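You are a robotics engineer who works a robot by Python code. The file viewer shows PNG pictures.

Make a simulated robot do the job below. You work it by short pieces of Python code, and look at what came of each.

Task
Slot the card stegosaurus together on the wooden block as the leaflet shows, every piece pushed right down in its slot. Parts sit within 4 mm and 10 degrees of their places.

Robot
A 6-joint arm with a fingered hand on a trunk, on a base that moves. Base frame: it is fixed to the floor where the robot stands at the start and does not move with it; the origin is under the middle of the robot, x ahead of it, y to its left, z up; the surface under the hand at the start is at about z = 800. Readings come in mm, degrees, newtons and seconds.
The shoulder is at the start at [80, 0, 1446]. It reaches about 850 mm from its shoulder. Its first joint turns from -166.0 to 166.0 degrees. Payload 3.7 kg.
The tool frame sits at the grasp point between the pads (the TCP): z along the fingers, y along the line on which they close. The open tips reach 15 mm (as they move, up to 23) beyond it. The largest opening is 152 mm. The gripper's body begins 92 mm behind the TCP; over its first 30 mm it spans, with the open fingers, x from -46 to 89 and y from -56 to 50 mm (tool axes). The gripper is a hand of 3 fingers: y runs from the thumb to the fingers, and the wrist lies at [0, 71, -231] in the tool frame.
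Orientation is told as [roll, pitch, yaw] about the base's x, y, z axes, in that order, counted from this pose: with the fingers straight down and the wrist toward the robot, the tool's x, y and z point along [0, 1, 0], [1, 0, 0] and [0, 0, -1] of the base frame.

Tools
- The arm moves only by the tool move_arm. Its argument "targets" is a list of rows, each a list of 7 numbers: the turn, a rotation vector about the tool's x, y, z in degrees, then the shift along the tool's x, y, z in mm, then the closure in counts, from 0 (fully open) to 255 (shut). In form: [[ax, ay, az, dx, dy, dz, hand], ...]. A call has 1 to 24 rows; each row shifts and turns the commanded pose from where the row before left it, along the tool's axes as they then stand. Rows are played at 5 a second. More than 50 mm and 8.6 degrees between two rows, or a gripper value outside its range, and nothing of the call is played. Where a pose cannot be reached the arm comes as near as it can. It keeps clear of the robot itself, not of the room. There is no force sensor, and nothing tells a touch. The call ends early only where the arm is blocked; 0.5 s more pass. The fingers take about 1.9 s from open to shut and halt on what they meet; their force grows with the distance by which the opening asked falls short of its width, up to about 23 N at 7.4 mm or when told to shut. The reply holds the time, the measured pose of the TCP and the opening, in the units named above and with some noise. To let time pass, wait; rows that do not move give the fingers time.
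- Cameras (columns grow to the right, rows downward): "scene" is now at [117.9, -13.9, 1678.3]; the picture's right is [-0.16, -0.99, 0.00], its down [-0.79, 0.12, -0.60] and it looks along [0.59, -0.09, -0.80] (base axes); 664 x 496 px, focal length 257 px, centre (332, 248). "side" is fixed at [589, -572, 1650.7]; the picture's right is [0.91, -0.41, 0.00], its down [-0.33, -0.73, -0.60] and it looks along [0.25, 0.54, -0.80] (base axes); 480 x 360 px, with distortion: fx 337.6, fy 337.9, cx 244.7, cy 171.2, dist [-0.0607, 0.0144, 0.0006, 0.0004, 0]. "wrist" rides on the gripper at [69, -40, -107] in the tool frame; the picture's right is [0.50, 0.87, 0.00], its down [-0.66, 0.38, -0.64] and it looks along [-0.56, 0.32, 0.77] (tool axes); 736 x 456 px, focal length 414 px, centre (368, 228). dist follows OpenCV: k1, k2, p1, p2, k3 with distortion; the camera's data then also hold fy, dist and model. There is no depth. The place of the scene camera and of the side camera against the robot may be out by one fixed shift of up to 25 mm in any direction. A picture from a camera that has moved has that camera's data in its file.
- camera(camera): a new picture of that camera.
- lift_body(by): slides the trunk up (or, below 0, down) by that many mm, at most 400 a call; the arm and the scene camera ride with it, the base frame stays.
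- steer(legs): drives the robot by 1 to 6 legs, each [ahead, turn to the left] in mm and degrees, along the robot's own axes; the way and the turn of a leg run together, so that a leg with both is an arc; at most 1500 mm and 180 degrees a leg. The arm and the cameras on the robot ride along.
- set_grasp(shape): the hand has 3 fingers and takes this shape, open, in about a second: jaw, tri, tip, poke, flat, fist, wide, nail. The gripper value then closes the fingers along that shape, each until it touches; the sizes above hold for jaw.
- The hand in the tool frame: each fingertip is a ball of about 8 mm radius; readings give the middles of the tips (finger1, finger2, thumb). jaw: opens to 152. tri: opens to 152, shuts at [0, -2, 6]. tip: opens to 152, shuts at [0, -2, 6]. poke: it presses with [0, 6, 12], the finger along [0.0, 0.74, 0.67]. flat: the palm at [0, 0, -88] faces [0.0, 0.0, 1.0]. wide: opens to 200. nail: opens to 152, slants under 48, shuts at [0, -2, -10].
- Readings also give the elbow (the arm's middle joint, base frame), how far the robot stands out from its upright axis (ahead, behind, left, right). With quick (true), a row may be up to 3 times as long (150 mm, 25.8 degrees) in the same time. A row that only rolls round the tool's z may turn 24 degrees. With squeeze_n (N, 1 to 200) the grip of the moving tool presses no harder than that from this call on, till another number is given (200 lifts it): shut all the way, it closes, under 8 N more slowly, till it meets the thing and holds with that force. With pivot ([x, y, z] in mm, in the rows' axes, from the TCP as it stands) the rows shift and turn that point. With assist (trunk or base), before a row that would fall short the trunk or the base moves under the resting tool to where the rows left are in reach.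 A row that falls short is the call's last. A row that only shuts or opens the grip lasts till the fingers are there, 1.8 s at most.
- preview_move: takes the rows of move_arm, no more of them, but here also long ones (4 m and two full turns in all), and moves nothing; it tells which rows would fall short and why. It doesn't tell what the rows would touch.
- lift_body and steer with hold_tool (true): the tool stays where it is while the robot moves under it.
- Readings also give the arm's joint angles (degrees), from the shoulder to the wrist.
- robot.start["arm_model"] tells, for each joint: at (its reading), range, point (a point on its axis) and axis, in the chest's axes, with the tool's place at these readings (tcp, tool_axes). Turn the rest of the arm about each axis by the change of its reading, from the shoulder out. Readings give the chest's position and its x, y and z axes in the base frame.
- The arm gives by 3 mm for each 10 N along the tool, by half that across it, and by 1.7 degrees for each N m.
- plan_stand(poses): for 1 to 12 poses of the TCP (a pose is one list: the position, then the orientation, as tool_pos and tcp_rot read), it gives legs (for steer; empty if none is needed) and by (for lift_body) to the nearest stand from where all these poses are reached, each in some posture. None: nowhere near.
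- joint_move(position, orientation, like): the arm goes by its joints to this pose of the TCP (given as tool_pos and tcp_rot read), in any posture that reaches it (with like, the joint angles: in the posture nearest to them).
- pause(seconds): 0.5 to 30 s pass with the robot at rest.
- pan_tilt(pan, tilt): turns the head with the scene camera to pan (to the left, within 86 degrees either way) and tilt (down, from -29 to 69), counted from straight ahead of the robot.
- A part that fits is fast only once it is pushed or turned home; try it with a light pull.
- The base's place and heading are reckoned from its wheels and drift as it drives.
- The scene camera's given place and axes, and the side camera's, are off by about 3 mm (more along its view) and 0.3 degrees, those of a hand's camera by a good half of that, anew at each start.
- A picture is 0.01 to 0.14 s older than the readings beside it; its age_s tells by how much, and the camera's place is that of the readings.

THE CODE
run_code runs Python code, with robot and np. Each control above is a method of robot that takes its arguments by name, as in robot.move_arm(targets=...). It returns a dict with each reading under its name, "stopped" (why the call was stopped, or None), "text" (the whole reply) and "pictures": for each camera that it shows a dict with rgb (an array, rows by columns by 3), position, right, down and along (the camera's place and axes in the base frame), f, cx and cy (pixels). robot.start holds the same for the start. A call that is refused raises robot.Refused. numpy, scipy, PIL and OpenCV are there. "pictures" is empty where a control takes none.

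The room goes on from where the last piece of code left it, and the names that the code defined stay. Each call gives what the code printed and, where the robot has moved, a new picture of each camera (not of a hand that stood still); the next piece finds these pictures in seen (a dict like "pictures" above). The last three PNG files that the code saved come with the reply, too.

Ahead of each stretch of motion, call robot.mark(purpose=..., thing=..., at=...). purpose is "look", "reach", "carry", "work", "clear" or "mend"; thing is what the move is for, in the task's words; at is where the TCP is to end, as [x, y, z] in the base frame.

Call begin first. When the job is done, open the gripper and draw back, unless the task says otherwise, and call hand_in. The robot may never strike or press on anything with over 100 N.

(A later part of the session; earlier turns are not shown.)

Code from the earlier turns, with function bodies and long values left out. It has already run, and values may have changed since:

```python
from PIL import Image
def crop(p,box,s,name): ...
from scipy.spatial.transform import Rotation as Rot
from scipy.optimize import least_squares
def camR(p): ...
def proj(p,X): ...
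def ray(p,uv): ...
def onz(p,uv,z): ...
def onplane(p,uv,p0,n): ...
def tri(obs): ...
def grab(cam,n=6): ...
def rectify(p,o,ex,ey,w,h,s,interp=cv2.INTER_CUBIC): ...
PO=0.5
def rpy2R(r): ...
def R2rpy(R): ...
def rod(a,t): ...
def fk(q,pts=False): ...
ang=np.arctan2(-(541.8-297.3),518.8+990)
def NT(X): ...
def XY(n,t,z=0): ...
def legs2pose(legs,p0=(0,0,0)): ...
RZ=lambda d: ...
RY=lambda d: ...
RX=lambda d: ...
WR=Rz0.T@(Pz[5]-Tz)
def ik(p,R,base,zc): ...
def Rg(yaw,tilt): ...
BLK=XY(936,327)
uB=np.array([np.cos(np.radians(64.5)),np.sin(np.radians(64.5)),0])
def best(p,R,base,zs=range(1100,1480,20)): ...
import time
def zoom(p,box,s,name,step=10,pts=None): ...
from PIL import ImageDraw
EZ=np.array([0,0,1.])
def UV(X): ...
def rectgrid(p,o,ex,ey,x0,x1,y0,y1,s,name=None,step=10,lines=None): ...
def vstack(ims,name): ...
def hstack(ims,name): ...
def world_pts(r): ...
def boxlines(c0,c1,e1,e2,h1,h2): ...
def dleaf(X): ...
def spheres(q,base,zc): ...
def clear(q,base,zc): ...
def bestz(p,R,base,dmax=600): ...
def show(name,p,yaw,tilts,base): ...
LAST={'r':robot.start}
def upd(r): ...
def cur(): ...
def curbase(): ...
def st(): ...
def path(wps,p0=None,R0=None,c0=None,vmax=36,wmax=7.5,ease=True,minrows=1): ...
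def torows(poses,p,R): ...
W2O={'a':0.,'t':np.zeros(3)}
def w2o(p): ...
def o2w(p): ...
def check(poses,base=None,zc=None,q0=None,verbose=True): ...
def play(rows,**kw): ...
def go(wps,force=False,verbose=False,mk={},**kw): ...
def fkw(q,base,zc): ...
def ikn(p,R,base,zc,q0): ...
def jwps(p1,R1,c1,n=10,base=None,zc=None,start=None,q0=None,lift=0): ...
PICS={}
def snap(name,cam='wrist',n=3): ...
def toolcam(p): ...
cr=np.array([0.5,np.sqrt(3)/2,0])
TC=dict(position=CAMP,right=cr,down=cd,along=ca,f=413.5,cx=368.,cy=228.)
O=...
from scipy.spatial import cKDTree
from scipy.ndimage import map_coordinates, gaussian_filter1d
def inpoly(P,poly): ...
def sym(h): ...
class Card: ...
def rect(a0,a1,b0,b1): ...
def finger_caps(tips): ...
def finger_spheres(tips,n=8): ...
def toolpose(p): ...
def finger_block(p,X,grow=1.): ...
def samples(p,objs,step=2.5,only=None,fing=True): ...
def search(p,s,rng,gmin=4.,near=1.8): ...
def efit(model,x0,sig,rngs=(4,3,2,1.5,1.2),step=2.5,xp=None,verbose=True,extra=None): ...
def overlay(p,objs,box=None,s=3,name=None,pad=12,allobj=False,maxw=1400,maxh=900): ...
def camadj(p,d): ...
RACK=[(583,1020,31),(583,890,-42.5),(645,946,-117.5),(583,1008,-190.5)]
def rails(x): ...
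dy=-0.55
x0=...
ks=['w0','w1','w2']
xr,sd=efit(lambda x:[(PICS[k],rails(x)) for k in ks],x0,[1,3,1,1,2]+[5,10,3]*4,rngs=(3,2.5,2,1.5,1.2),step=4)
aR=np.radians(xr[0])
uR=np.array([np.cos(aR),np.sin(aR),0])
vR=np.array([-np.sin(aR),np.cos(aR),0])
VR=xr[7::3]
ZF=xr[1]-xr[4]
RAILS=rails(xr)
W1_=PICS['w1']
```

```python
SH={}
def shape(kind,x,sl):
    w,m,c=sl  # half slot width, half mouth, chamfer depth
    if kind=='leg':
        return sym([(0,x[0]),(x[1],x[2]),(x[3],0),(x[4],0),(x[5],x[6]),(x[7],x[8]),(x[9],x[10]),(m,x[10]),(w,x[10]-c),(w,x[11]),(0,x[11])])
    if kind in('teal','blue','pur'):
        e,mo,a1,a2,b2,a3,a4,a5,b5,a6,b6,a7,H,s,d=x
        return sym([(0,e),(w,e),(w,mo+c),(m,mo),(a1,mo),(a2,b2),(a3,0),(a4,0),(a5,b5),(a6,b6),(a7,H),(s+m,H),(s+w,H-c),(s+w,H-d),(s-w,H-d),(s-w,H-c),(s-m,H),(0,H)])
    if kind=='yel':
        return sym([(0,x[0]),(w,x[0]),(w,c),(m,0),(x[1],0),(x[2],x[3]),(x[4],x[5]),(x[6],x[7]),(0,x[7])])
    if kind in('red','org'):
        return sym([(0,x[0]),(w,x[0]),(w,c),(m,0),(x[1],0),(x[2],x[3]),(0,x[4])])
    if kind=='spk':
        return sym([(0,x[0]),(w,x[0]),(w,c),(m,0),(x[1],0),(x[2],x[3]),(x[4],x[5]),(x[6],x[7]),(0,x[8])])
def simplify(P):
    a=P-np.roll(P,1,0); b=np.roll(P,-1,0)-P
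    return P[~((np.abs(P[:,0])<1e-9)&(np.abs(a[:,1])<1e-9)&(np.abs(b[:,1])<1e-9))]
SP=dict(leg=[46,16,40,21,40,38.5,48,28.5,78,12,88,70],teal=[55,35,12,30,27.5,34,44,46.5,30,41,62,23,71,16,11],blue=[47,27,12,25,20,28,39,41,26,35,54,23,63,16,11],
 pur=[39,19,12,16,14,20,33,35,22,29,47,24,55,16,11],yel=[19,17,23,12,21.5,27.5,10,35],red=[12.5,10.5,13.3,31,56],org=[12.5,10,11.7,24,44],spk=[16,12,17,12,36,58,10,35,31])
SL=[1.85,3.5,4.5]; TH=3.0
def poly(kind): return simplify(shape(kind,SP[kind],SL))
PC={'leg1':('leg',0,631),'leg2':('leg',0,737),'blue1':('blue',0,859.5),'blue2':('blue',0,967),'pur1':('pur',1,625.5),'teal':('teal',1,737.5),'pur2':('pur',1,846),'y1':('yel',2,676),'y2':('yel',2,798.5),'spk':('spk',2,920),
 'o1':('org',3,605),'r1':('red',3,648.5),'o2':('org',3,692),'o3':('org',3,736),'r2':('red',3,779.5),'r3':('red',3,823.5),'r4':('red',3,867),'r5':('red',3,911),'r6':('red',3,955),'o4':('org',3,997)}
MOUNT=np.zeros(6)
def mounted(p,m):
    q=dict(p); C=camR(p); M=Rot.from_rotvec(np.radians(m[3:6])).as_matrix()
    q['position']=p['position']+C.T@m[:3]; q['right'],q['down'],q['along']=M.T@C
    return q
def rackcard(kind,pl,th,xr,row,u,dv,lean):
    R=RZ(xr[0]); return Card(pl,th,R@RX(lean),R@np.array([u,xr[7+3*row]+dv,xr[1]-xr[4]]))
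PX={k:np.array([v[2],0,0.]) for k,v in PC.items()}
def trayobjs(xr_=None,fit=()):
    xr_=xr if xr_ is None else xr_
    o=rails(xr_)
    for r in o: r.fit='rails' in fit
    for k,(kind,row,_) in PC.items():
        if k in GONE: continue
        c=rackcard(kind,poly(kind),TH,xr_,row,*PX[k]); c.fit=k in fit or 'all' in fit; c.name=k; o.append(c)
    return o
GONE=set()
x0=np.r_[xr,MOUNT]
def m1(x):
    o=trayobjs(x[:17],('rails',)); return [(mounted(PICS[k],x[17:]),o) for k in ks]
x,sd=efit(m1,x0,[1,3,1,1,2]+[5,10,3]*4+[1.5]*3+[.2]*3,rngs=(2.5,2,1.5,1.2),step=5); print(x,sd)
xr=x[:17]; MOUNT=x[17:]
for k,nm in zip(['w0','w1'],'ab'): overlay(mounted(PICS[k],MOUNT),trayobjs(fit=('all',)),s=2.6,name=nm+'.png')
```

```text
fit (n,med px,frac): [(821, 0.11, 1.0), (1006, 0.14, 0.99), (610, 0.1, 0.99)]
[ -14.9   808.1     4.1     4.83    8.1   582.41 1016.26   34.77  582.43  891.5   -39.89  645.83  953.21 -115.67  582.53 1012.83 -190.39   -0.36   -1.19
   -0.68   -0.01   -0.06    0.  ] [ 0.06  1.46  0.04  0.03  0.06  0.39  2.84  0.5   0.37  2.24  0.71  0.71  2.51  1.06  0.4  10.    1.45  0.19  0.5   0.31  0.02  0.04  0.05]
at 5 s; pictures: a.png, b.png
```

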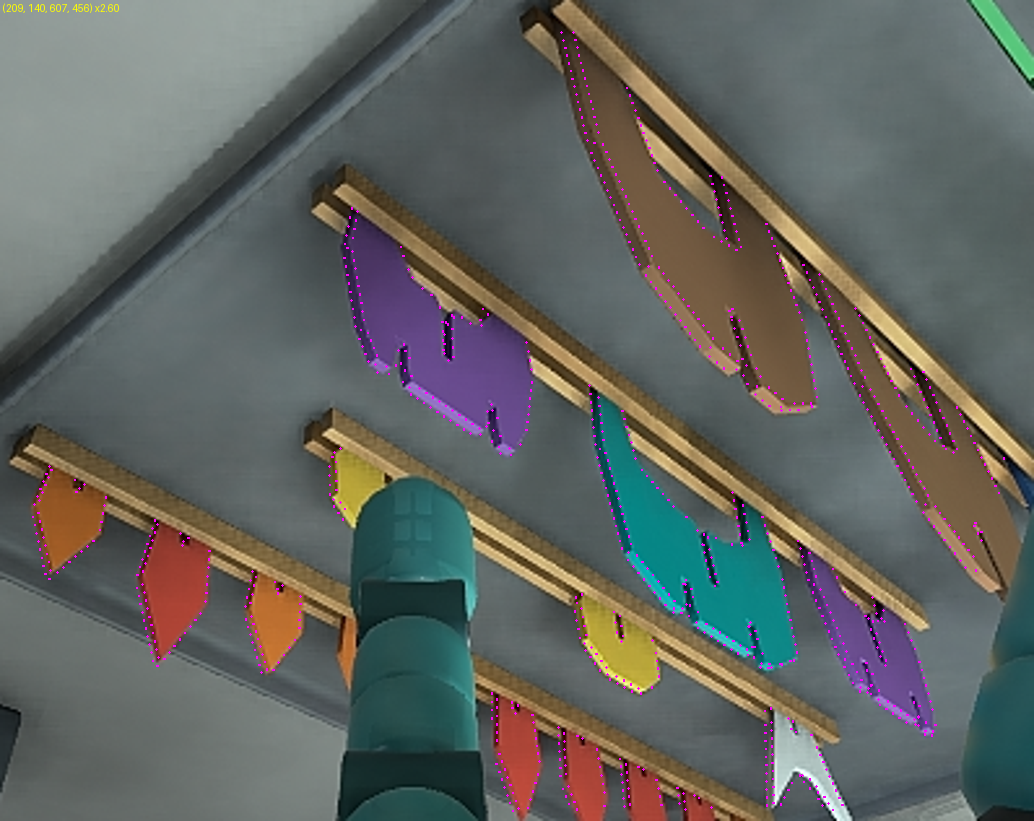

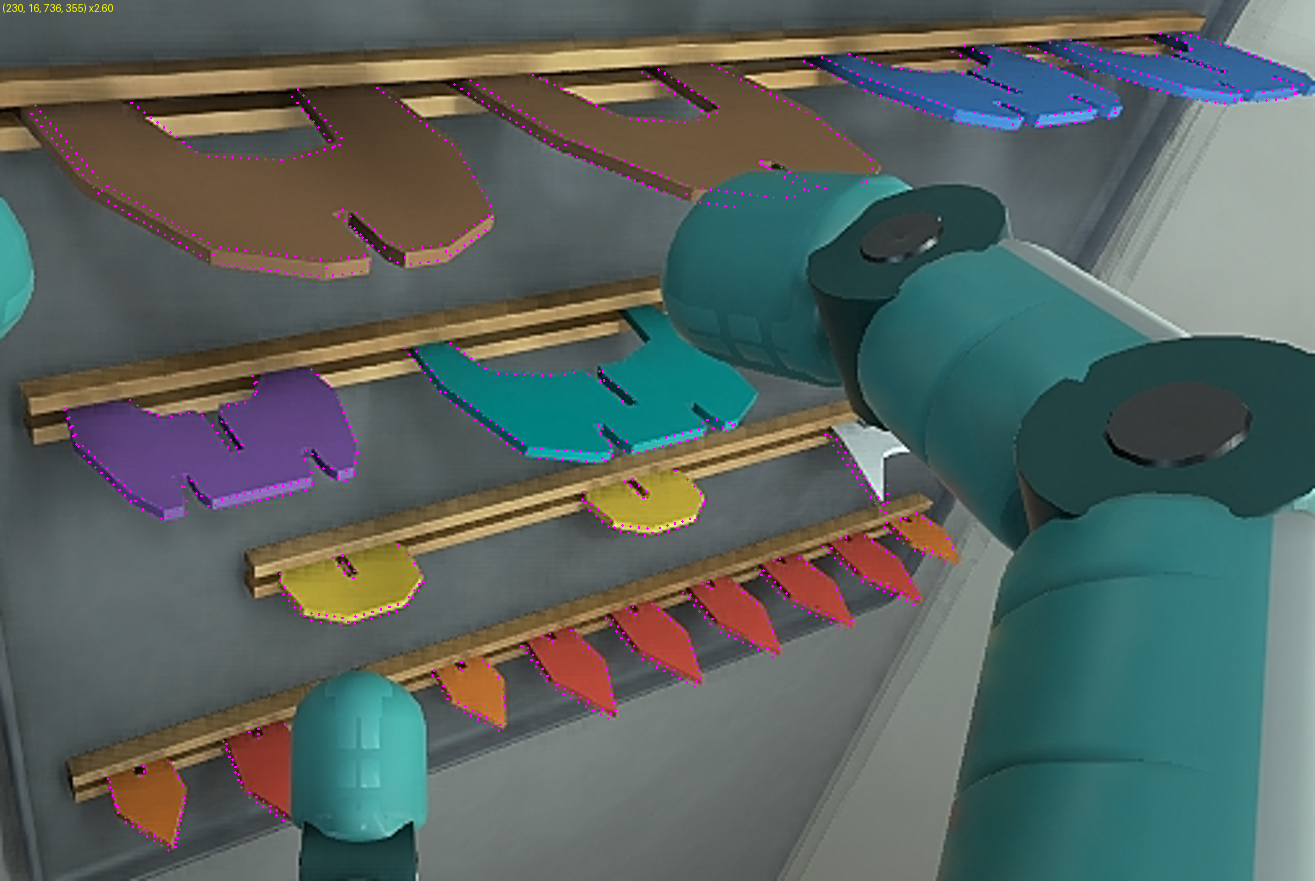

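```python
src=open('/workdir/fitlib.py').read()
src=src.replace("out+=[(J[0],J[1],10.,11.5),(J[1],J[2],11.5,11.5)","out+=[(J[0],J[1],FR[0],FR[1]),(J[1],J[2],FR[1],11.5)").replace("t,R=toolpose(p); S=finger_spheres","t,R=p['tool']; S=finger_spheres")
src='FR=[10.5,12.5]\n'+src
open('/workdir/fitlib.py','w').write(src); exec(src)
ca=np.array([-0.5585,0.3225,0.7643]); ca-=cr*(ca@cr); ca/=np.linalg.norm(ca); TC.update(along=ca,down=np.cross(ca,cr))
def prep(p):
    if 'raw' not in p: p['raw']={k:np.array(p[k]) for k in ('position','right','down','along')}
    p['lin']=p['rgb'].astype(np.float32)
    if p['f']>400:
        p['tool']=toolpose(p['raw']); q=mounted(p['raw'],MOUNT)
        for k in ('position','right','down','along'): p[k]=q[k]
    return p
for k in ks: prep(PICS[k])
YR=xr[0]; uR=RZ(YR)[:,0]; vR=RZ(YR)[:,1]; VR=xr[7::3]; ZF=xr[1]-xr[4]
def fitkind(kind,pics,fitsl=False,names=None,sig=1.5,rngs=(3,2.5,2,1.5,1.2)):
    global SL,TH
    names=names or [k for k,v in PC.items() if v[0]==kind and k not in GONE]; ns=len(SP[kind])
    others=[o for o in trayobjs() if o.name not in names]
    def m(x):
        pl=simplify(shape(kind,x[:ns],x[ns:ns+3])); o=[rackcard(kind,pl,x[ns+3],xr,PC[k][1],*x[ns+4+3*i:ns+7+3*i]) for i,k in enumerate(names)]
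        return [(p,o+others) for p in pics]
    x0=np.r_[SP[kind],SL,TH,np.concatenate([PX[k] for k in names])]
    x,sd=efit(m,x0,[sig]*ns+([.3,.5,1,.3] if fitsl else [1e-3]*4)+[3,.4,2]*len(names),rngs=rngs,step=2)
    SP[kind]=x[:ns]; print(kind,x[:ns+4],'\n  sd',sd[:ns+4])
    if fitsl: SL=x[ns:ns+3]; TH=x[ns+3]
    for i,k in enumerate(names): PX[k]=x[ns+4+3*i:ns+7+3*i]; print('  ',k,PX[k],sd[ns+4+3*i:ns+7+3*i])
pp=[PICS[k] for k in ks]
PX['leg1'][2]=1.; PX['leg2'][2]=-1
fitkind('leg',pp,True,rngs=(4,3,2.5,2,1.5,1.2)); fitkind('pur',pp,True); fitkind('teal',pp)
for kd in ['blue','yel','org','red','spk']: fitkind(kd,pp)
for k,nm in zip(['w0','w1'],'ab'): overlay(PICS[k],trayobjs(fit=('all',)),s=2.8,name=nm+'.png')
```

```text
fit (n,med px,frac): [(504, 0.09, 0.97), (528, 0.12, 0.92), (186, 0.13, 0.97)]
leg [44.1  15.49 37.81 22.34 42.9  40.92 45.33 28.79 78.64 12.14 88.94 70.15  1.85  3.53  4.09  2.86] 
  sd [0.26 0.13 0.26 0.16 0.11 0.09 0.34 0.08 0.12 0.11 0.09 0.29 0.07 0.11 0.47 0.02]
   leg1 [630.44  -0.13  -0.04] [0.04 0.05 0.04]
   leg2 [738.09  -0.17   0.01] [0.14 0.07 0.05]
fit (n,med px,frac): [(338, 0.12, 0.97), (198, 0.13, 0.98), (38, 0.31, 0.93)]
pur [38.06 17.67 11.66 16.19 13.74 21.48 32.58 35.87 20.92 29.48 45.79 24.56 54.19 16.37 11.13  1.89  3.46  3.44  2.88] 
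  sd [0.4  0.21 0.69 0.42 0.6  0.45 0.26 0.11 0.47 0.22 0.63 0.15 0.14 0.06 0.24 0.06 0.13 0.43 0.05]
   pur1 [625.37  -0.16  -0.02] [0.08 0.14 0.16]
   pur2 [845.72  -0.2    0.12] [0.35 0.18 0.19]
fit (n,med px,frac): [(243, 0.14, 0.99), (166, 0.15, 0.97), (221, 0.16, 0.99)]
teal [54.26 33.9  12.21 29.84 26.03 35.24 44.27 46.93 28.42 40.91 61.42 24.37 70.62 16.36 11.48  1.89  3.46  3.44  2.88] 
  sd [0.36 0.19 0.72 0.26 0.39 0.35 0.24 0.13 0.65 0.11 0.18 0.3  0.12 0.09 0.21 0.   0.   0.   0.  ]
   teal [738.09  -0.24  -0.09] [0.11 0.11 0.1 ]
fit (n,med px,frac): [(2, 0.14, 1.0), (379, 0.16, 0.97), None]
blue [47.38 26.19 11.5  24.25 19.47 29.97 39.05 41.75 26.47 35.95 53.9  24.05 62.96 16.43 10.34  1.89  3.46  3.44  2.88] 
  sd [0.85 0.62 1.15 0.62 0.74 0.78 0.58 0.32 1.2  0.31 0.48 0.68 0.41 0.25 0.67 0.   0.   0.   0.  ]
   blue1 [859.85   0.1   -0.11] [0.73 0.19 0.12]
   blue2 [967.27   0.1   -0.12] [0.98 0.2  0.13]
fit (n,med px,frac): [(86, 0.13, 1.0), (142, 0.12, 0.96), (81, 0.13, 1.0)]
yel [17.99 15.45 23.49 11.51 21.53 25.87 10.42 34.14  1.89  3.46  3.44  2.88] 
  sd [0.45 0.74 0.14 0.37 0.12 0.23 0.22 0.2  0.   0.   0.   0.  ]
   y1 [676.56  -0.21  -0.71] [0.11 0.26 0.55]
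   y2 [799.48  -0.37  -0.93] [0.2  0.22 0.46]
fit (n,med px,frac): [(112, 0.13, 0.97), (121, 0.18, 0.85), (156, 0.12, 0.92)]
org [11.3  10.24 12.25 22.75 41.99  1.89  3.46  3.44  2.88] 
  sd [0.26 0.24 0.11 0.25 0.24 0.   0.   0.   0.  ]
   o1 [605.08  -0.24   0.1 ] [0.11 0.31 0.61]
   o2 [693.19  -0.21   0.08] [0.11 0.27 0.53]
   o3 [737.31  -0.19   0.43] [0.13 0.28 0.51]
   o4 [998.54   0.04  -0.58] [0.74 0.39 0.78]
fit (n,med px,frac): [(196, 0.09, 0.92), (319, 0.11, 0.9), (52, 0.16, 0.98)]
red [11.69 10.37 13.25 29.75 54.61  1.89  3.46  3.44  2.88] 
  sd [0.29 0.16 0.09 0.26 0.28 0.   0.   0.   0.  ]
   r1 [648.83   0.06  -0.16] [0.16 0.3  0.38]
   r2 [781.19  -0.06   0.18] [0.18 0.3  0.37]
   r3 [824.93   0.     0.08] [0.33 0.29 0.35]
   r4 [868.97  -0.08  -0.22] [0.39 0.3  0.41]
   r5 [912.88  -0.04  -0.22] [0.47 0.33 0.44]
   r6 [956.96   0.02  -0.01] [0.55 0.35 0.47]
fit (n,med px,frac): [(79, 0.1, 0.99), (20, 0.11, 0.91), None]
spk [16.   12.05 15.94 12.6  37.26 56.13 10.7  32.44 28.99  1.89  3.46  3.44  2.88] 
  sd [1.5  1.34 0.7  1.33 0.59 0.71 1.05 0.93 0.8  0.   0.   0.   0.  ]
   spk [921.09   0.31  -0.31] [0.76 0.34 0.49]
at 5 s; pictures: a.png, b.png
```

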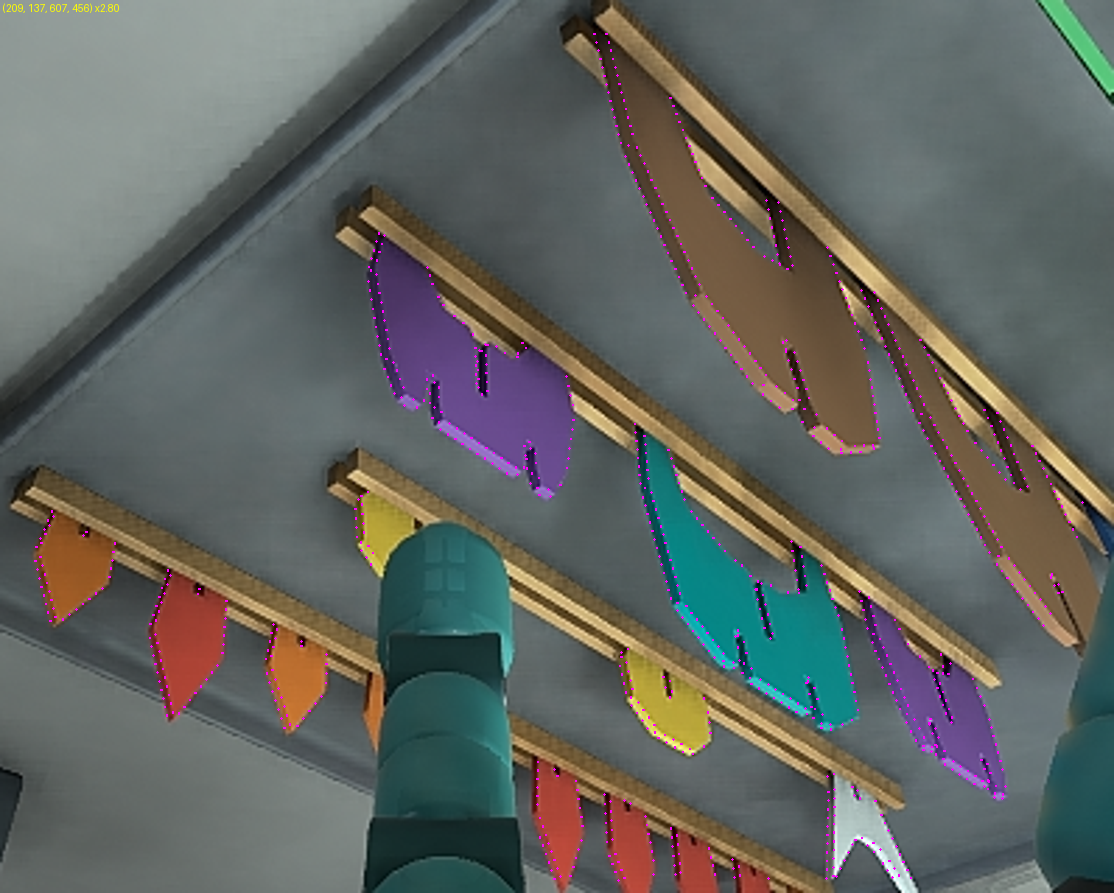

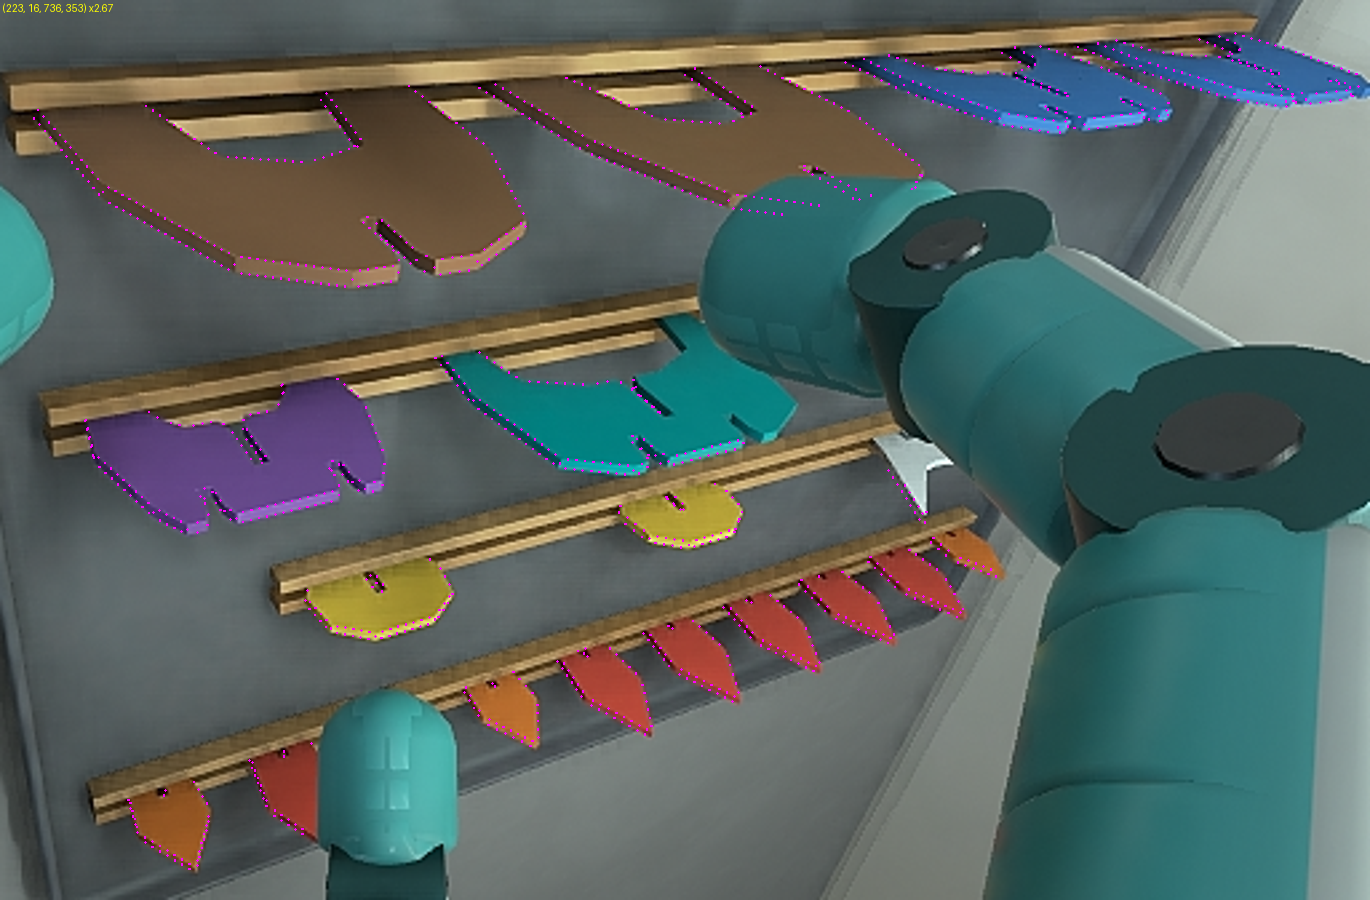

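```python
_snap=snap
def snap(name,cam='wrist',n=2):
    p=prep(_snap(name,cam,n)); LAST[cam]=p; return p
PINCH=np.array([0,-4.3,5.])
def fl(x): return [float(a) for a in x]
def tcp_for(c,R): return np.asarray(c,float)-R@PINCH
def now():
    """pose of the tool from a fresh hand-camera record"""
    p=robot.camera(camera='wrist')['pictures']['wrist']; return toolpose(p)
RL=Rg(YR-90,25); C1=uR*PX['leg1'][0]+vR*(VR[0]+PX['leg1'][1])+EZ*(ZF+61); G1=tcp_for(C1,RL)
t,R=now(); print(t,R2rpy(R),G1,R2rpy(RL))
robot.mark(purpose='reach',thing='first brown leg piece',at=fl(G1))
go([(G1+EZ*45,RL,195),(G1,RL,195)],p0=t,R0=R,vmax=22); st()
p=snap('w3'); print(p['tool'][0]-G1,R2rpy(p['tool'][1]))
overlay(p,trayobjs(fit=('all',)),box=(150,0,600,330),s=3,name='a.png')
```

```text
[ 599.94 -124.25  939.37] [  24.79   -0.23 -104.4 ] [ 615.01 -132.2   865.54] [  25.     0.  -104.9]
{'t': 6.9, 'tool_pos': [615.2, -133.4, 865.5], 'tcp_rot': [25.2, -0.3, -104.7], 'width': 35.2, 'fingertips': [[21.4, 12.8, 6.1], [-22.4, 13.1, 6.0], [-0.9, -26.5, 5.4]], 'joint angles': [22.5, 32.9, 0.0, 41.7, 48.1, -65.5, 55.5], 'robot x, y, heading': [2.4, -2.5, 0.2], 'chest position': [-0.6, 0.0, 1446.7]}
[-0.16 -1.4  -0.45] [  25.27   -0.32 -104.82]
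at 7 s; pictures: scene, wrist, side, a.png
```

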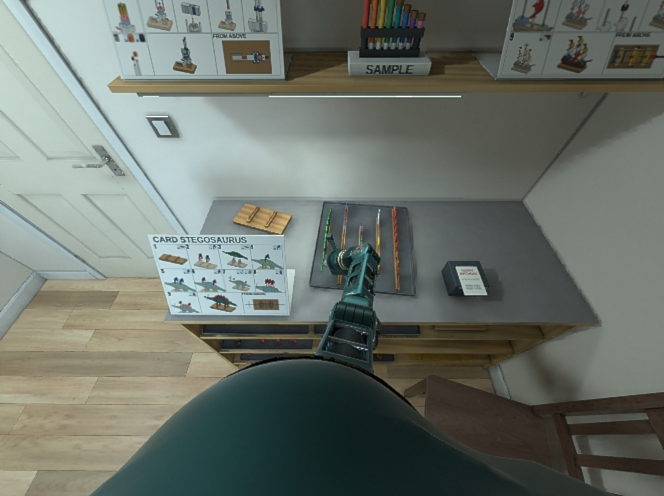

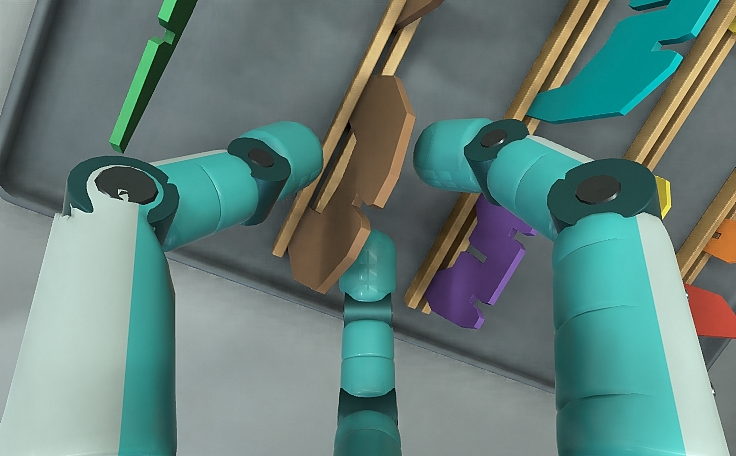

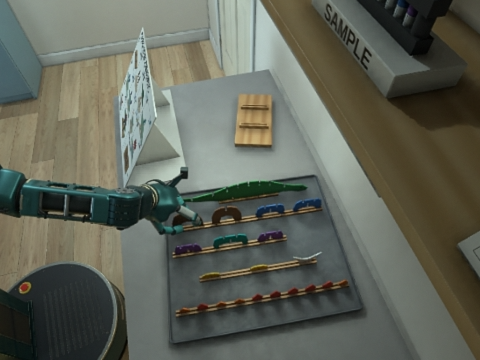

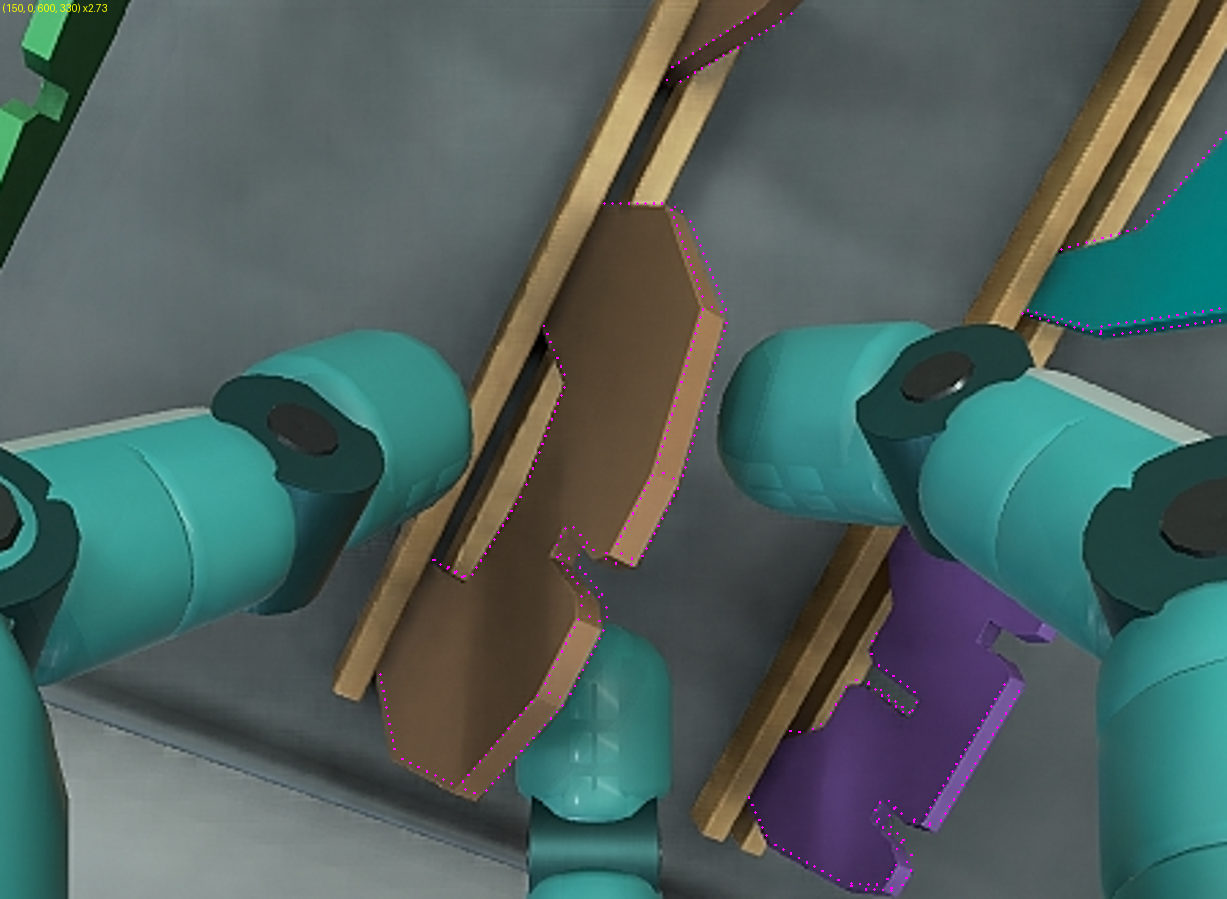

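```python
PINCH=np.array([0,-3.3,5.5])
play([[0,0,0,0,-2.2,0,215],[0,0,0,0,0,0,255]]); st()
p=snap('w4'); print(p['tool'][0]-tcp_for(C1,RL),R2rpy(p['tool'][1]))
def heldcard(kind,x,tool,pl=None):
    """x: card pose in the tool frame: rotvec(deg) of a correction, position; HR0 nominal"""
    t,R=tool; return Card(poly(kind) if pl is None else pl,TH,R@HELD['R']@Rot.from_rotvec(np.radians(x[:3])).as_matrix(),t+R@(HELD['t']+HELD['R']@x[3:6]))
HELD={}
def sethold(card,p,kind):
    t,R=p['tool']; HELD.update(kind=kind,R=R.T@card.R,t=R.T@(card.t-t))
def fithold(p,others=[],rngs=(6,4,3,2,1.5,1.2),sig=(3,3,3,3,3,3),piv=None):
    kind=HELD['kind']; pl=poly(kind); piv=HELD['R'].T@(PINCH-HELD['t'])
    def mk(x):
        M=Rot.from_rotvec(np.radians(x[:3])).as_matrix(); return np.r_[x[:3],x[3:6]+piv-M@piv]
    x,sd=efit(lambda x:[(p,[heldcard(kind,mk(x),p['tool'],pl)]+others)],np.zeros(6),sig,rngs=rngs,step=2)
    c=heldcard(kind,mk(x),p['tool'],pl); sethold(c,p,kind)
    print('held: change rot',x[:3],'pos',x[3:],'sd',sd,'| pinch in card',HELD['R'].T@(PINCH-HELD['t']),'normal in tool',np.round(HELD['R'][:,1],3).tolist())
    return c
c=[o for o in trayobjs() if o.name=='leg1'][0]; sethold(c,p,'leg'); GONE.add('leg1')
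c=fithold(p,trayobjs())
overlay(p,[c]+trayobjs(),box=(200,30,500,330),s=3,name='a.png')
```

```text
{'t': 8.6, 'tool_pos': [616.4, -131.1, 867.1], 'tcp_rot': [25.2, -0.3, -104.7], 'width': 4.5, 'fingertips': [[6.3, 3.8, 6.9], [-8.8, 4.6, 5.4], [0.3, -12.8, 5.4]], 'joint angles': [22.2, 32.7, 0.0, 42.0, 48.0, -65.4, 55.9], 'robot x, y, heading': [2.4, -2.5, 0.2], 'chest position': [-0.9, 0.0, 1446.7]}
[ 0.09  0.28 -1.4 ] [  25.31   -0.35 -104.78]
fit (n,med px,frac): [(229, 0.3, 0.67)]
held: change rot [0.7  0.13 0.12] pos [0.03 0.4  1.76] sd [0.09 0.08 0.07 0.04 0.05 0.16] | pinch in card [ 0.01 -0.2  57.84] normal in tool [0.007, -1.0, -0.016]
at 9 s; pictures: scene, wrist, side, a.png
```

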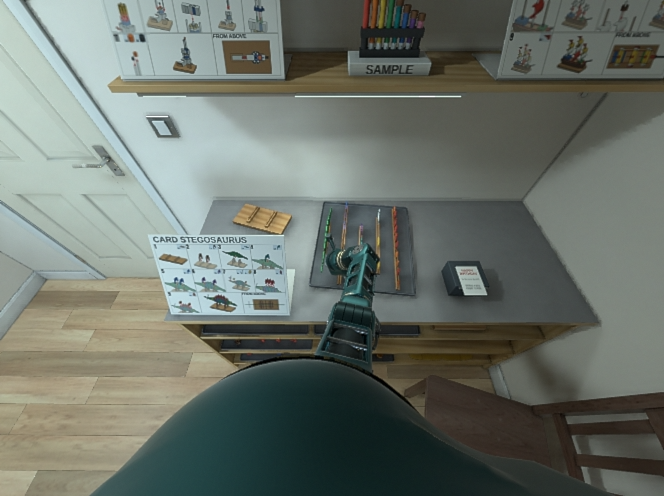

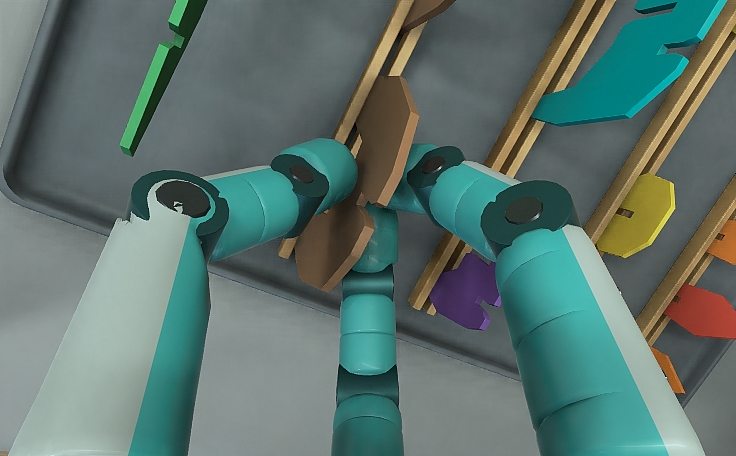

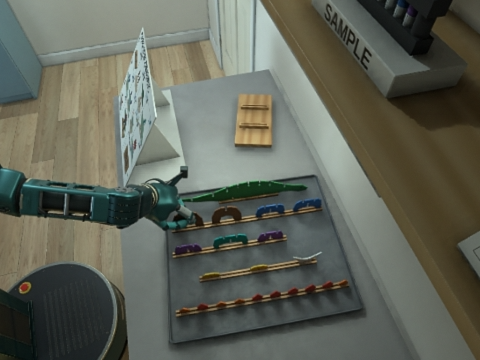

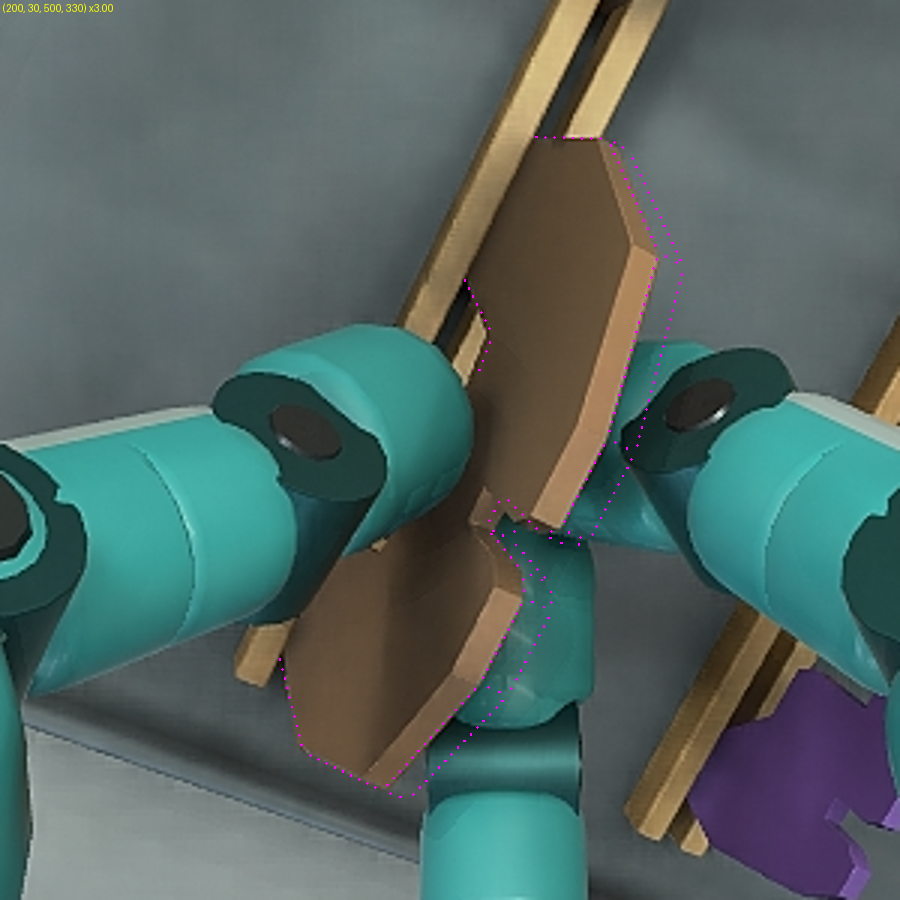

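```python
open('/workdir/fitlib.py','a').write(r'''
def coarse(model,x0,sig,R=20,step=3.,N=3000,seed=0,keep=3):
    x0=np.array(x0,float); sig=np.array(sig,float)*np.ones(len(x0)); rs=np.random.RandomState(seed)
    M0=model(x0); SS=[samples(p,o,step) for p,o in M0]; d=np.arange(-R,R+.01,0.5); G=[]
    for (p,o),s in zip(M0,SS):
        if s is None: continue
        prof=0
        for a in (-1.2,0,1.2):
            P=s['uv'][:,None,:]+d[None,:,None]*s['n'][:,None,:]+a*s['T'][:,None,:]-PO
            prof=prof+np.stack([map_coordinates(p['lin'][...,c],[P[...,1],P[...,0]],order=1,mode='nearest') for c in range(3)],-1)/3
        g=np.linalg.norm(gaussian_filter1d(prof,1.2,axis=1,order=1),axis=-1)*2
        G.append(np.minimum(g,14)/14)
    G=np.vstack(G)
    def disp(x):
        out=[]
        for (p,objs),c in zip(model(x),SS):
            if c is None: continue
            X=np.zeros((len(c['i']),3))
            for i in np.unique(c['i']):
                A,B=objs[i].edges(); m=c['i']==i; j=c['j'][m]; X[m]=A[j]+c['t'][m,None]*(B[j]-A[j])
            out.append(((proj(p,X)-c['uv'])*c['n']).sum(1))
        return np.concatenate(out)
    J=np.stack([disp(x0+np.eye(len(x0))[i]*sig[i]*.05)/.05 for i in range(len(x0))],1); idx=np.arange(len(G))
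    Gs={s:gaussian_filter1d(G,s*2,axis=1) for s in (2.,1.,.4)}
    def score(Z,s):
        k=np.clip(np.round((Z@J.T+R)*2).astype(int),0,len(d)-1); return Gs[s][idx[None],k].mean(1)-0.006*(Z*Z).sum(1)
    Z=rs.randn(N,len(x0)); sc=score(Z,2.); Z=Z[np.argsort(-sc)[:120]]; amp=np.sqrt((J*J).mean(0))+1e-6
    for s,st_,it in ((2.,1.5,12),(1.,.8,15),(.4,.4,15)):
        sc=score(Z,s)
        for _ in range(it):
            for rep in range(3):
                dz=rs.randn(*Z.shape)*np.minimum(st_/amp,.6)*(rs.rand(*Z.shape)<.5) if rep else (Z[rs.permutation(len(Z))]-Z[rs.permutation(len(Z))])*.3
                Z2=Z+dz; s2=score(Z2,s); b=s2>sc; Z[b]=Z2[b]; sc[b]=s2[b]
    out=[]
    for i in np.argsort(-sc):
        if all(np.sqrt((((Z[i]-z)@J.T)**2).mean())>1.5 for z,_ in out): out.append((Z[i],sc[i]))
        if len(out)>=keep: break
    return [(x0+z*sig,s) for z,s in out]
def rfit(model,x0,sig,R=20,step=2.,keep=2,verbose=True,**kw):
    best=None
    cands=coarse(model,x0,sig,R=R,keep=keep)
    for x,s in cands:
        if s<cands[0][1]-0.08: continue
        x,sd=efit(model,x,sig,rngs=(3,2,1.5,1.2),xp=x0,step=step,verbose=False,**kw); I=[i for i in efit.info if i]
        q=sum(i[0]*i[2] for i in I)/max(sum(i[0] for i in I),1)
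        if best is None or q>best[0]: best=(q,x,sd,efit.info)
    if verbose: print('coarse',[round(float(s),2) for _,s in cands],'fit',best[3])
    rfit.q=best[0]
    return best[1],best[2]
''')
exec(open('/workdir/fitlib.py').read())
PINCH=np.array([0,-4.3,5.7])
def heldat(x,tool,pl):
    piv=HELD['R'].T@(PINCH-HELD['t']); M=Rot.from_rotvec(np.radians(x[:3])).as_matrix()
    return heldcard(HELD['kind'],np.r_[x[:3],x[3:6]+piv-M@piv],tool,pl)
def holdinfo(): return 'pinch in card %s, normal in tool %s, tilt %.1f'%(HELD['R'].T@(PINCH-HELD['t']),np.round(HELD['R'][:,1],3).tolist(),np.degrees(np.arctan2(HELD['R'][0,2],-HELD['R'][2,2])))
def fithold(p,others=[],sig=(2.5,2,2,1.5,1.2,1.5),R=20):
    pl=poly(HELD['kind'])
    x,sd=rfit(lambda x:[(p,[heldat(x,p['tool'],pl)]+others)],np.zeros(6),sig,R=R)
    c=heldat(x,p['tool'],pl); sethold(c,p,HELD['kind'])
    print('held: change',x,'sd',sd,'|',holdinfo()); return c
GONE.discard('leg1'); c=[o for o in trayobjs() if o.name=='leg1'][0]; sethold(c,p,'leg'); GONE.add('leg1')
t0=time.time(); c=fithold(p,trayobjs()); print(time.time()-t0)
overlay(p,[c]+trayobjs(),box=(250,50,470,310),s=3,name='a.png')
```

```text
coarse [0.89, 0.81] fit [(315, 0.16, 0.98)]
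held: change [-1.5  -0.    0.31 -0.23  1.75  0.46] sd [0.06 0.06 0.04 0.02 0.04 0.11] | pinch in card [ 0.34 -0.51 58.9 ], normal in tool [-0.012, -1.0, 0.017], tilt 25.3
1.0685582160949707
at 9 s; pictures: a.png
```

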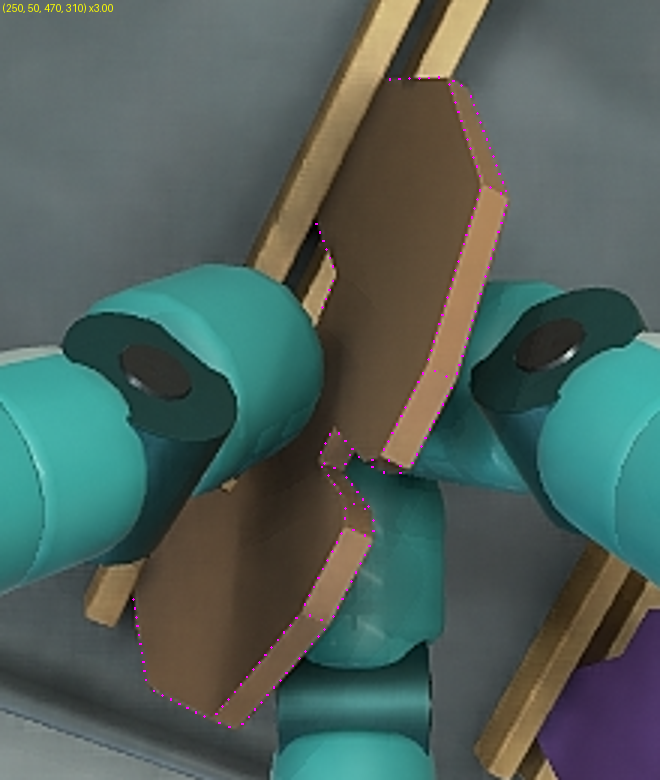

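```python
AT=np.degrees(ang)
def obst(C,r):
    N=NT(o2w(C)) ; out={'leaf':(dleaf(o2w(C))-r).min(),'wall':(1072-N[:,0]-r).min()}
    d=np.linalg.norm(N-np.clip(N,[845,-1000,1350],[1100,615,1800]),axis=1); out['shelf']=(d-r).min()
    d=np.linalg.norm(N-np.clip(N,[1005,780,950],[1100,1000,1130]),axis=1); out['handle']=(d-r).min()
    return out
def allspheres(q,base,zc):
    C,r=spheres(q,base,zc)
    if HELD.get('kind'):
        t,R=fkw(q,base,zc); pl=poly(HELD['kind']); X=(np.c_[pl[:,0],0*pl[:,0],pl[:,1]]@HELD['R'].T+HELD['t'])@R.T+t
        C=np.vstack([C,X]); r=np.r_[r,np.full(len(X),3)]
    return C,r
def basew():
    (x,y,h),zc=curbase(); N=NT(o2w([x,y,0])); return np.array([N[0],N[1],h-W2O['a']-AT])
def base_o(b):
    X=w2o(XY(b[0],b[1])); return (X[0],X[1],b[2]+AT+W2O['a'])
def simdrive(legs,q=None,b0=None,zc=None):
    b=basew() if b0 is None else np.array(b0,float); q=np.array(LAST['r']['joint angles']) if q is None else q; zc=curbase()[1] if zc is None else zc
    worst={}
    for a,tu in legs:
        for f in np.linspace(0,1,13):
            bb=np.array(legs2pose([(a*f,tu*f)],b)); o=obst(*allspheres(q,base_o(bb),zc))
            o['cab']=np.linalg.norm(bb[:2]-np.clip(bb[:2],[478,-1000],[1100,572]))
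            e=np.array([-403,122.]); s=np.clip((bb[:2]-[342,-408])@e/(e@e),0,1); o['chair']=np.linalg.norm(bb[:2]-[342,-408]-s*e)
            for k,v in o.items(): worst[k]=min(worst.get(k,1e9),round(float(v)))
        b=bb; print('  leg',(round(a),round(tu,1)),'->',b.round(1),'tcp',NT(o2w(fkw(q,base_o(b),zc)[0])).round())
    print(worst); return b,worst
def carrypose(j1,r,z,tilt,side=-1):
    base,zc=curbase(); az=base[2]-j1; sh=np.array([base[0],base[1],0])+RZ(base[2])@[79.9,0,0]
    R=Rg(az+side*90,-side*tilt); w=sh+RZ(az)@[r,0,0]; p=w-R@WR; p[2]=z
    return p,R
base,zc=curbase(); q0=np.array(LAST['r']['joint angles'])
pc,Rc=carrypose(25,350,1190,30); qc=ikn(pc,Rc,base,zc,q0); print(pc,qc,basew())
simdrive([(142,46),(108,35),(415,0)],q=qc)
pc2,Rc2=carrypose(55,400,1190,30); qc2=ikn(pc2,Rc2,base,zc,q0); print(qc2)
simdrive([(503,-90),(130,-20)],q=qc2,b0=(150,590,90))
```

```text
Traceback (most recent call last):
  File "code24", line 34, in <module>
    pc,Rc=carrypose(25,350,1190,30); qc=ikn(pc,Rc,base,zc,q0); print(pc,qc,basew())
                                        ~~~^^^^^^^^^^^^^^^^^^
  File "code13", line 6, in ikn
    if not s: raise Exception(f'no ik d={d:.0f}')
              ^^^^^^^^^^^^^^^^^^^^^^^^^^^^^^^^^^^
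Exception: no ik d=355
at 9 s; pictures: none, as the robot has not moved
```

```python
for zc_ in [1446,1380,1300]:
  for tl in [25,35,45,55]:
    s=''
    for r in [330,360,400,440,480]:
        pc,Rc=carrypose(25,r,1185,tl); so,d=ik(pc,Rc,base,zc_); s+=f' r{r}:'+(f'{so[0][0][5]:.0f}' if so else '--')
    print(zc_,tl,s)
pc,Rc=carrypose(25,380,1185,40); qc=ikn(pc,Rc,base,zc,q0); print(pc,qc,basew())
simdrive([(142,46),(108,35),(415,0)],q=qc)
qc2=qc.copy(); qc2[0]=55
simdrive([(503,-90),(130,-20)],q=qc2,b0=(150,590,90))
```

```text
1446 25  r330:-- r360:-- r400:-114 r440:-110 r480:-105
1446 35  r330:-111 r360:-109 r400:-105 r440:-100 r480:-95
1446 45  r330:-100 r360:-98 r400:-94 r440:-90 r480:-85
1446 55  r330:-88 r360:-85 r400:-82 r440:-78 r480:-74
1380 25  r330:-- r360:-- r400:-- r440:-- r480:-111
1380 35  r330:-- r360:-- r400:-112 r440:-107 r480:-102
1380 45  r330:-110 r360:-107 r400:-102 r440:-97 r480:-92
1380 55  r330:-98 r360:-95 r400:-91 r440:-86 r480:-81
1300 25  r330:-- r360:-- r400:-- r440:-- r480:--
1300 35  r330:-- r360:-- r400:-- r440:-114 r480:-108
1300 45  r330:-- r360:-- r400:-110 r440:-105 r480:-99
1300 55  r330:-109 r360:-105 r400:-100 r440:-95 r480:-89
[ 588.12 -157.07 1185.  ] [  25.     29.86    0.    114.88   40.95 -101.25   99.6 ] [-0.89 -0.14  9.4 ]
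  leg (142, 46) -> [115.8  73.9  55.4] tcp [ 581.  468. 1185.]
  leg (108, 35) -> [147.1 175.6  90.4] tcp [ 302.  765. 1185.]
  leg (415, 0) -> [144.1 590.5  90.4] tcp [ 299. 1180. 1185.]
{'leaf': 32, 'wall': 362, 'shelf': 194, 'handle': 459, 'cab': 331, 'chair': 292}
  leg (503, -90) -> [470.2 910.2   0. ] tcp [ 911.  518. 1185.]
  leg (130, -20) -> [597.6 887.8 -20. ] tcp [ 878.  369. 1185.]
{'leaf': 90, 'wall': 106, 'shelf': -3, 'handle': 79, 'cab': 316, 'chair': 901}
at 9 s; pictures: none, as the robot has not moved
```

```python
robot.mark(purpose='carry',thing='first brown leg piece to the far pocket of the block',at=fl(BLK+uB*44+EZ*877))
t,R=now(); pc,Rc=carrypose(25,380,1175,45)
up=(t+EZ*45,R,255); base,zc=curbase(); qu=ikn(up[0],R,base,zc,np.array(LAST['r']['joint angles']))
go([up]+jwps(pc,Rc,255,n=6,start=up,q0=qu),p0=t,R0=R,verbose=True); st()
p=snap('w5'); c=fithold(p)
b,w=simdrive([(142,46)])
if w['leaf']>15:
    upd(robot.steer(legs=[[142,46]])); st(); print(basew())
    p=snap('w6'); snap('s6','scene')
    Image.fromarray(p['rgb']).resize((1472,912),Image.BICUBIC).save('b.png')
overlay(PICS['w5'],[c],box=(250,50,470,310),s=3,name='a.png')
```

```text
ok (reach,margin,clear,dq): [(579, 46, 123, 7), (558, 40, 123, 12), (545, 38, 127, 6), (528, 35, 129, 7), (508, 33, 131, 7), (488, 30, 134, 7), (464, 28, 144, 7), (438, 25, 159, 7), (410, 22, 178, 7), (395, 21, 188, 4)] [ 25.    27.03   0.   113.41  40.13 -94.17  93.51]
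{'t': 11.0, 'tool_pos': [602.0, -162.3, 1176.3], 'tcp_rot': [44.5, 0.1, -114.7], 'width': 4.2, 'fingertips': [[3.0, 2.8, 4.2], [-3.2, 2.1, 2.3], [-0.5, -12.0, 6.3]], 'joint angles': [24.8, 27.6, 0.0, 113.3, 40.2, -94.8, 94.1], 'robot x, y, heading': [2.4, -2.5, 0.2], 'chest position': [-1.0, 0.0, 1446.6]}
coarse [0.79, 0.71] fit [(305, 0.14, 0.98)]
held: change [-2.43  0.45 -1.84 -1.84  0.6  -3.9 ] sd [0.04 0.07 0.04 0.03 0.04 0.15] | pinch in card [ 2.17 -1.22 62.78], normal in tool [-0.001, -0.998, 0.069], tilt 25.8
  leg (142, 46) -> [115.7  73.9  55.4] tcp [ 593.  477. 1177.]
{'leaf': 18, 'wall': 344, 'shelf': 191, 'handle': 446, 'cab': 362, 'chair': 292}
{'t': 13.7, 'tool_pos': [658.9, 376.4, 1177.5], 'tcp_rot': [44.6, 0.3, -68.2], 'width': 4.2, 'fingertips': [[3.0, 2.8, 4.2], [-3.2, 2.1, 2.3], [-0.5, -12.0, 6.3]], 'joint angles': [24.8, 27.6, 0.0, 113.2, 40.4, -94.7, 94.0], 'robot x, y, heading': [126.8, 57.9, 46.4], 'chest position': [124.5, 52.7, 1446.7]}
[114.47  71.94  55.6 ]
at 14 s; pictures: scene, wrist, side, b.png, a.png
```

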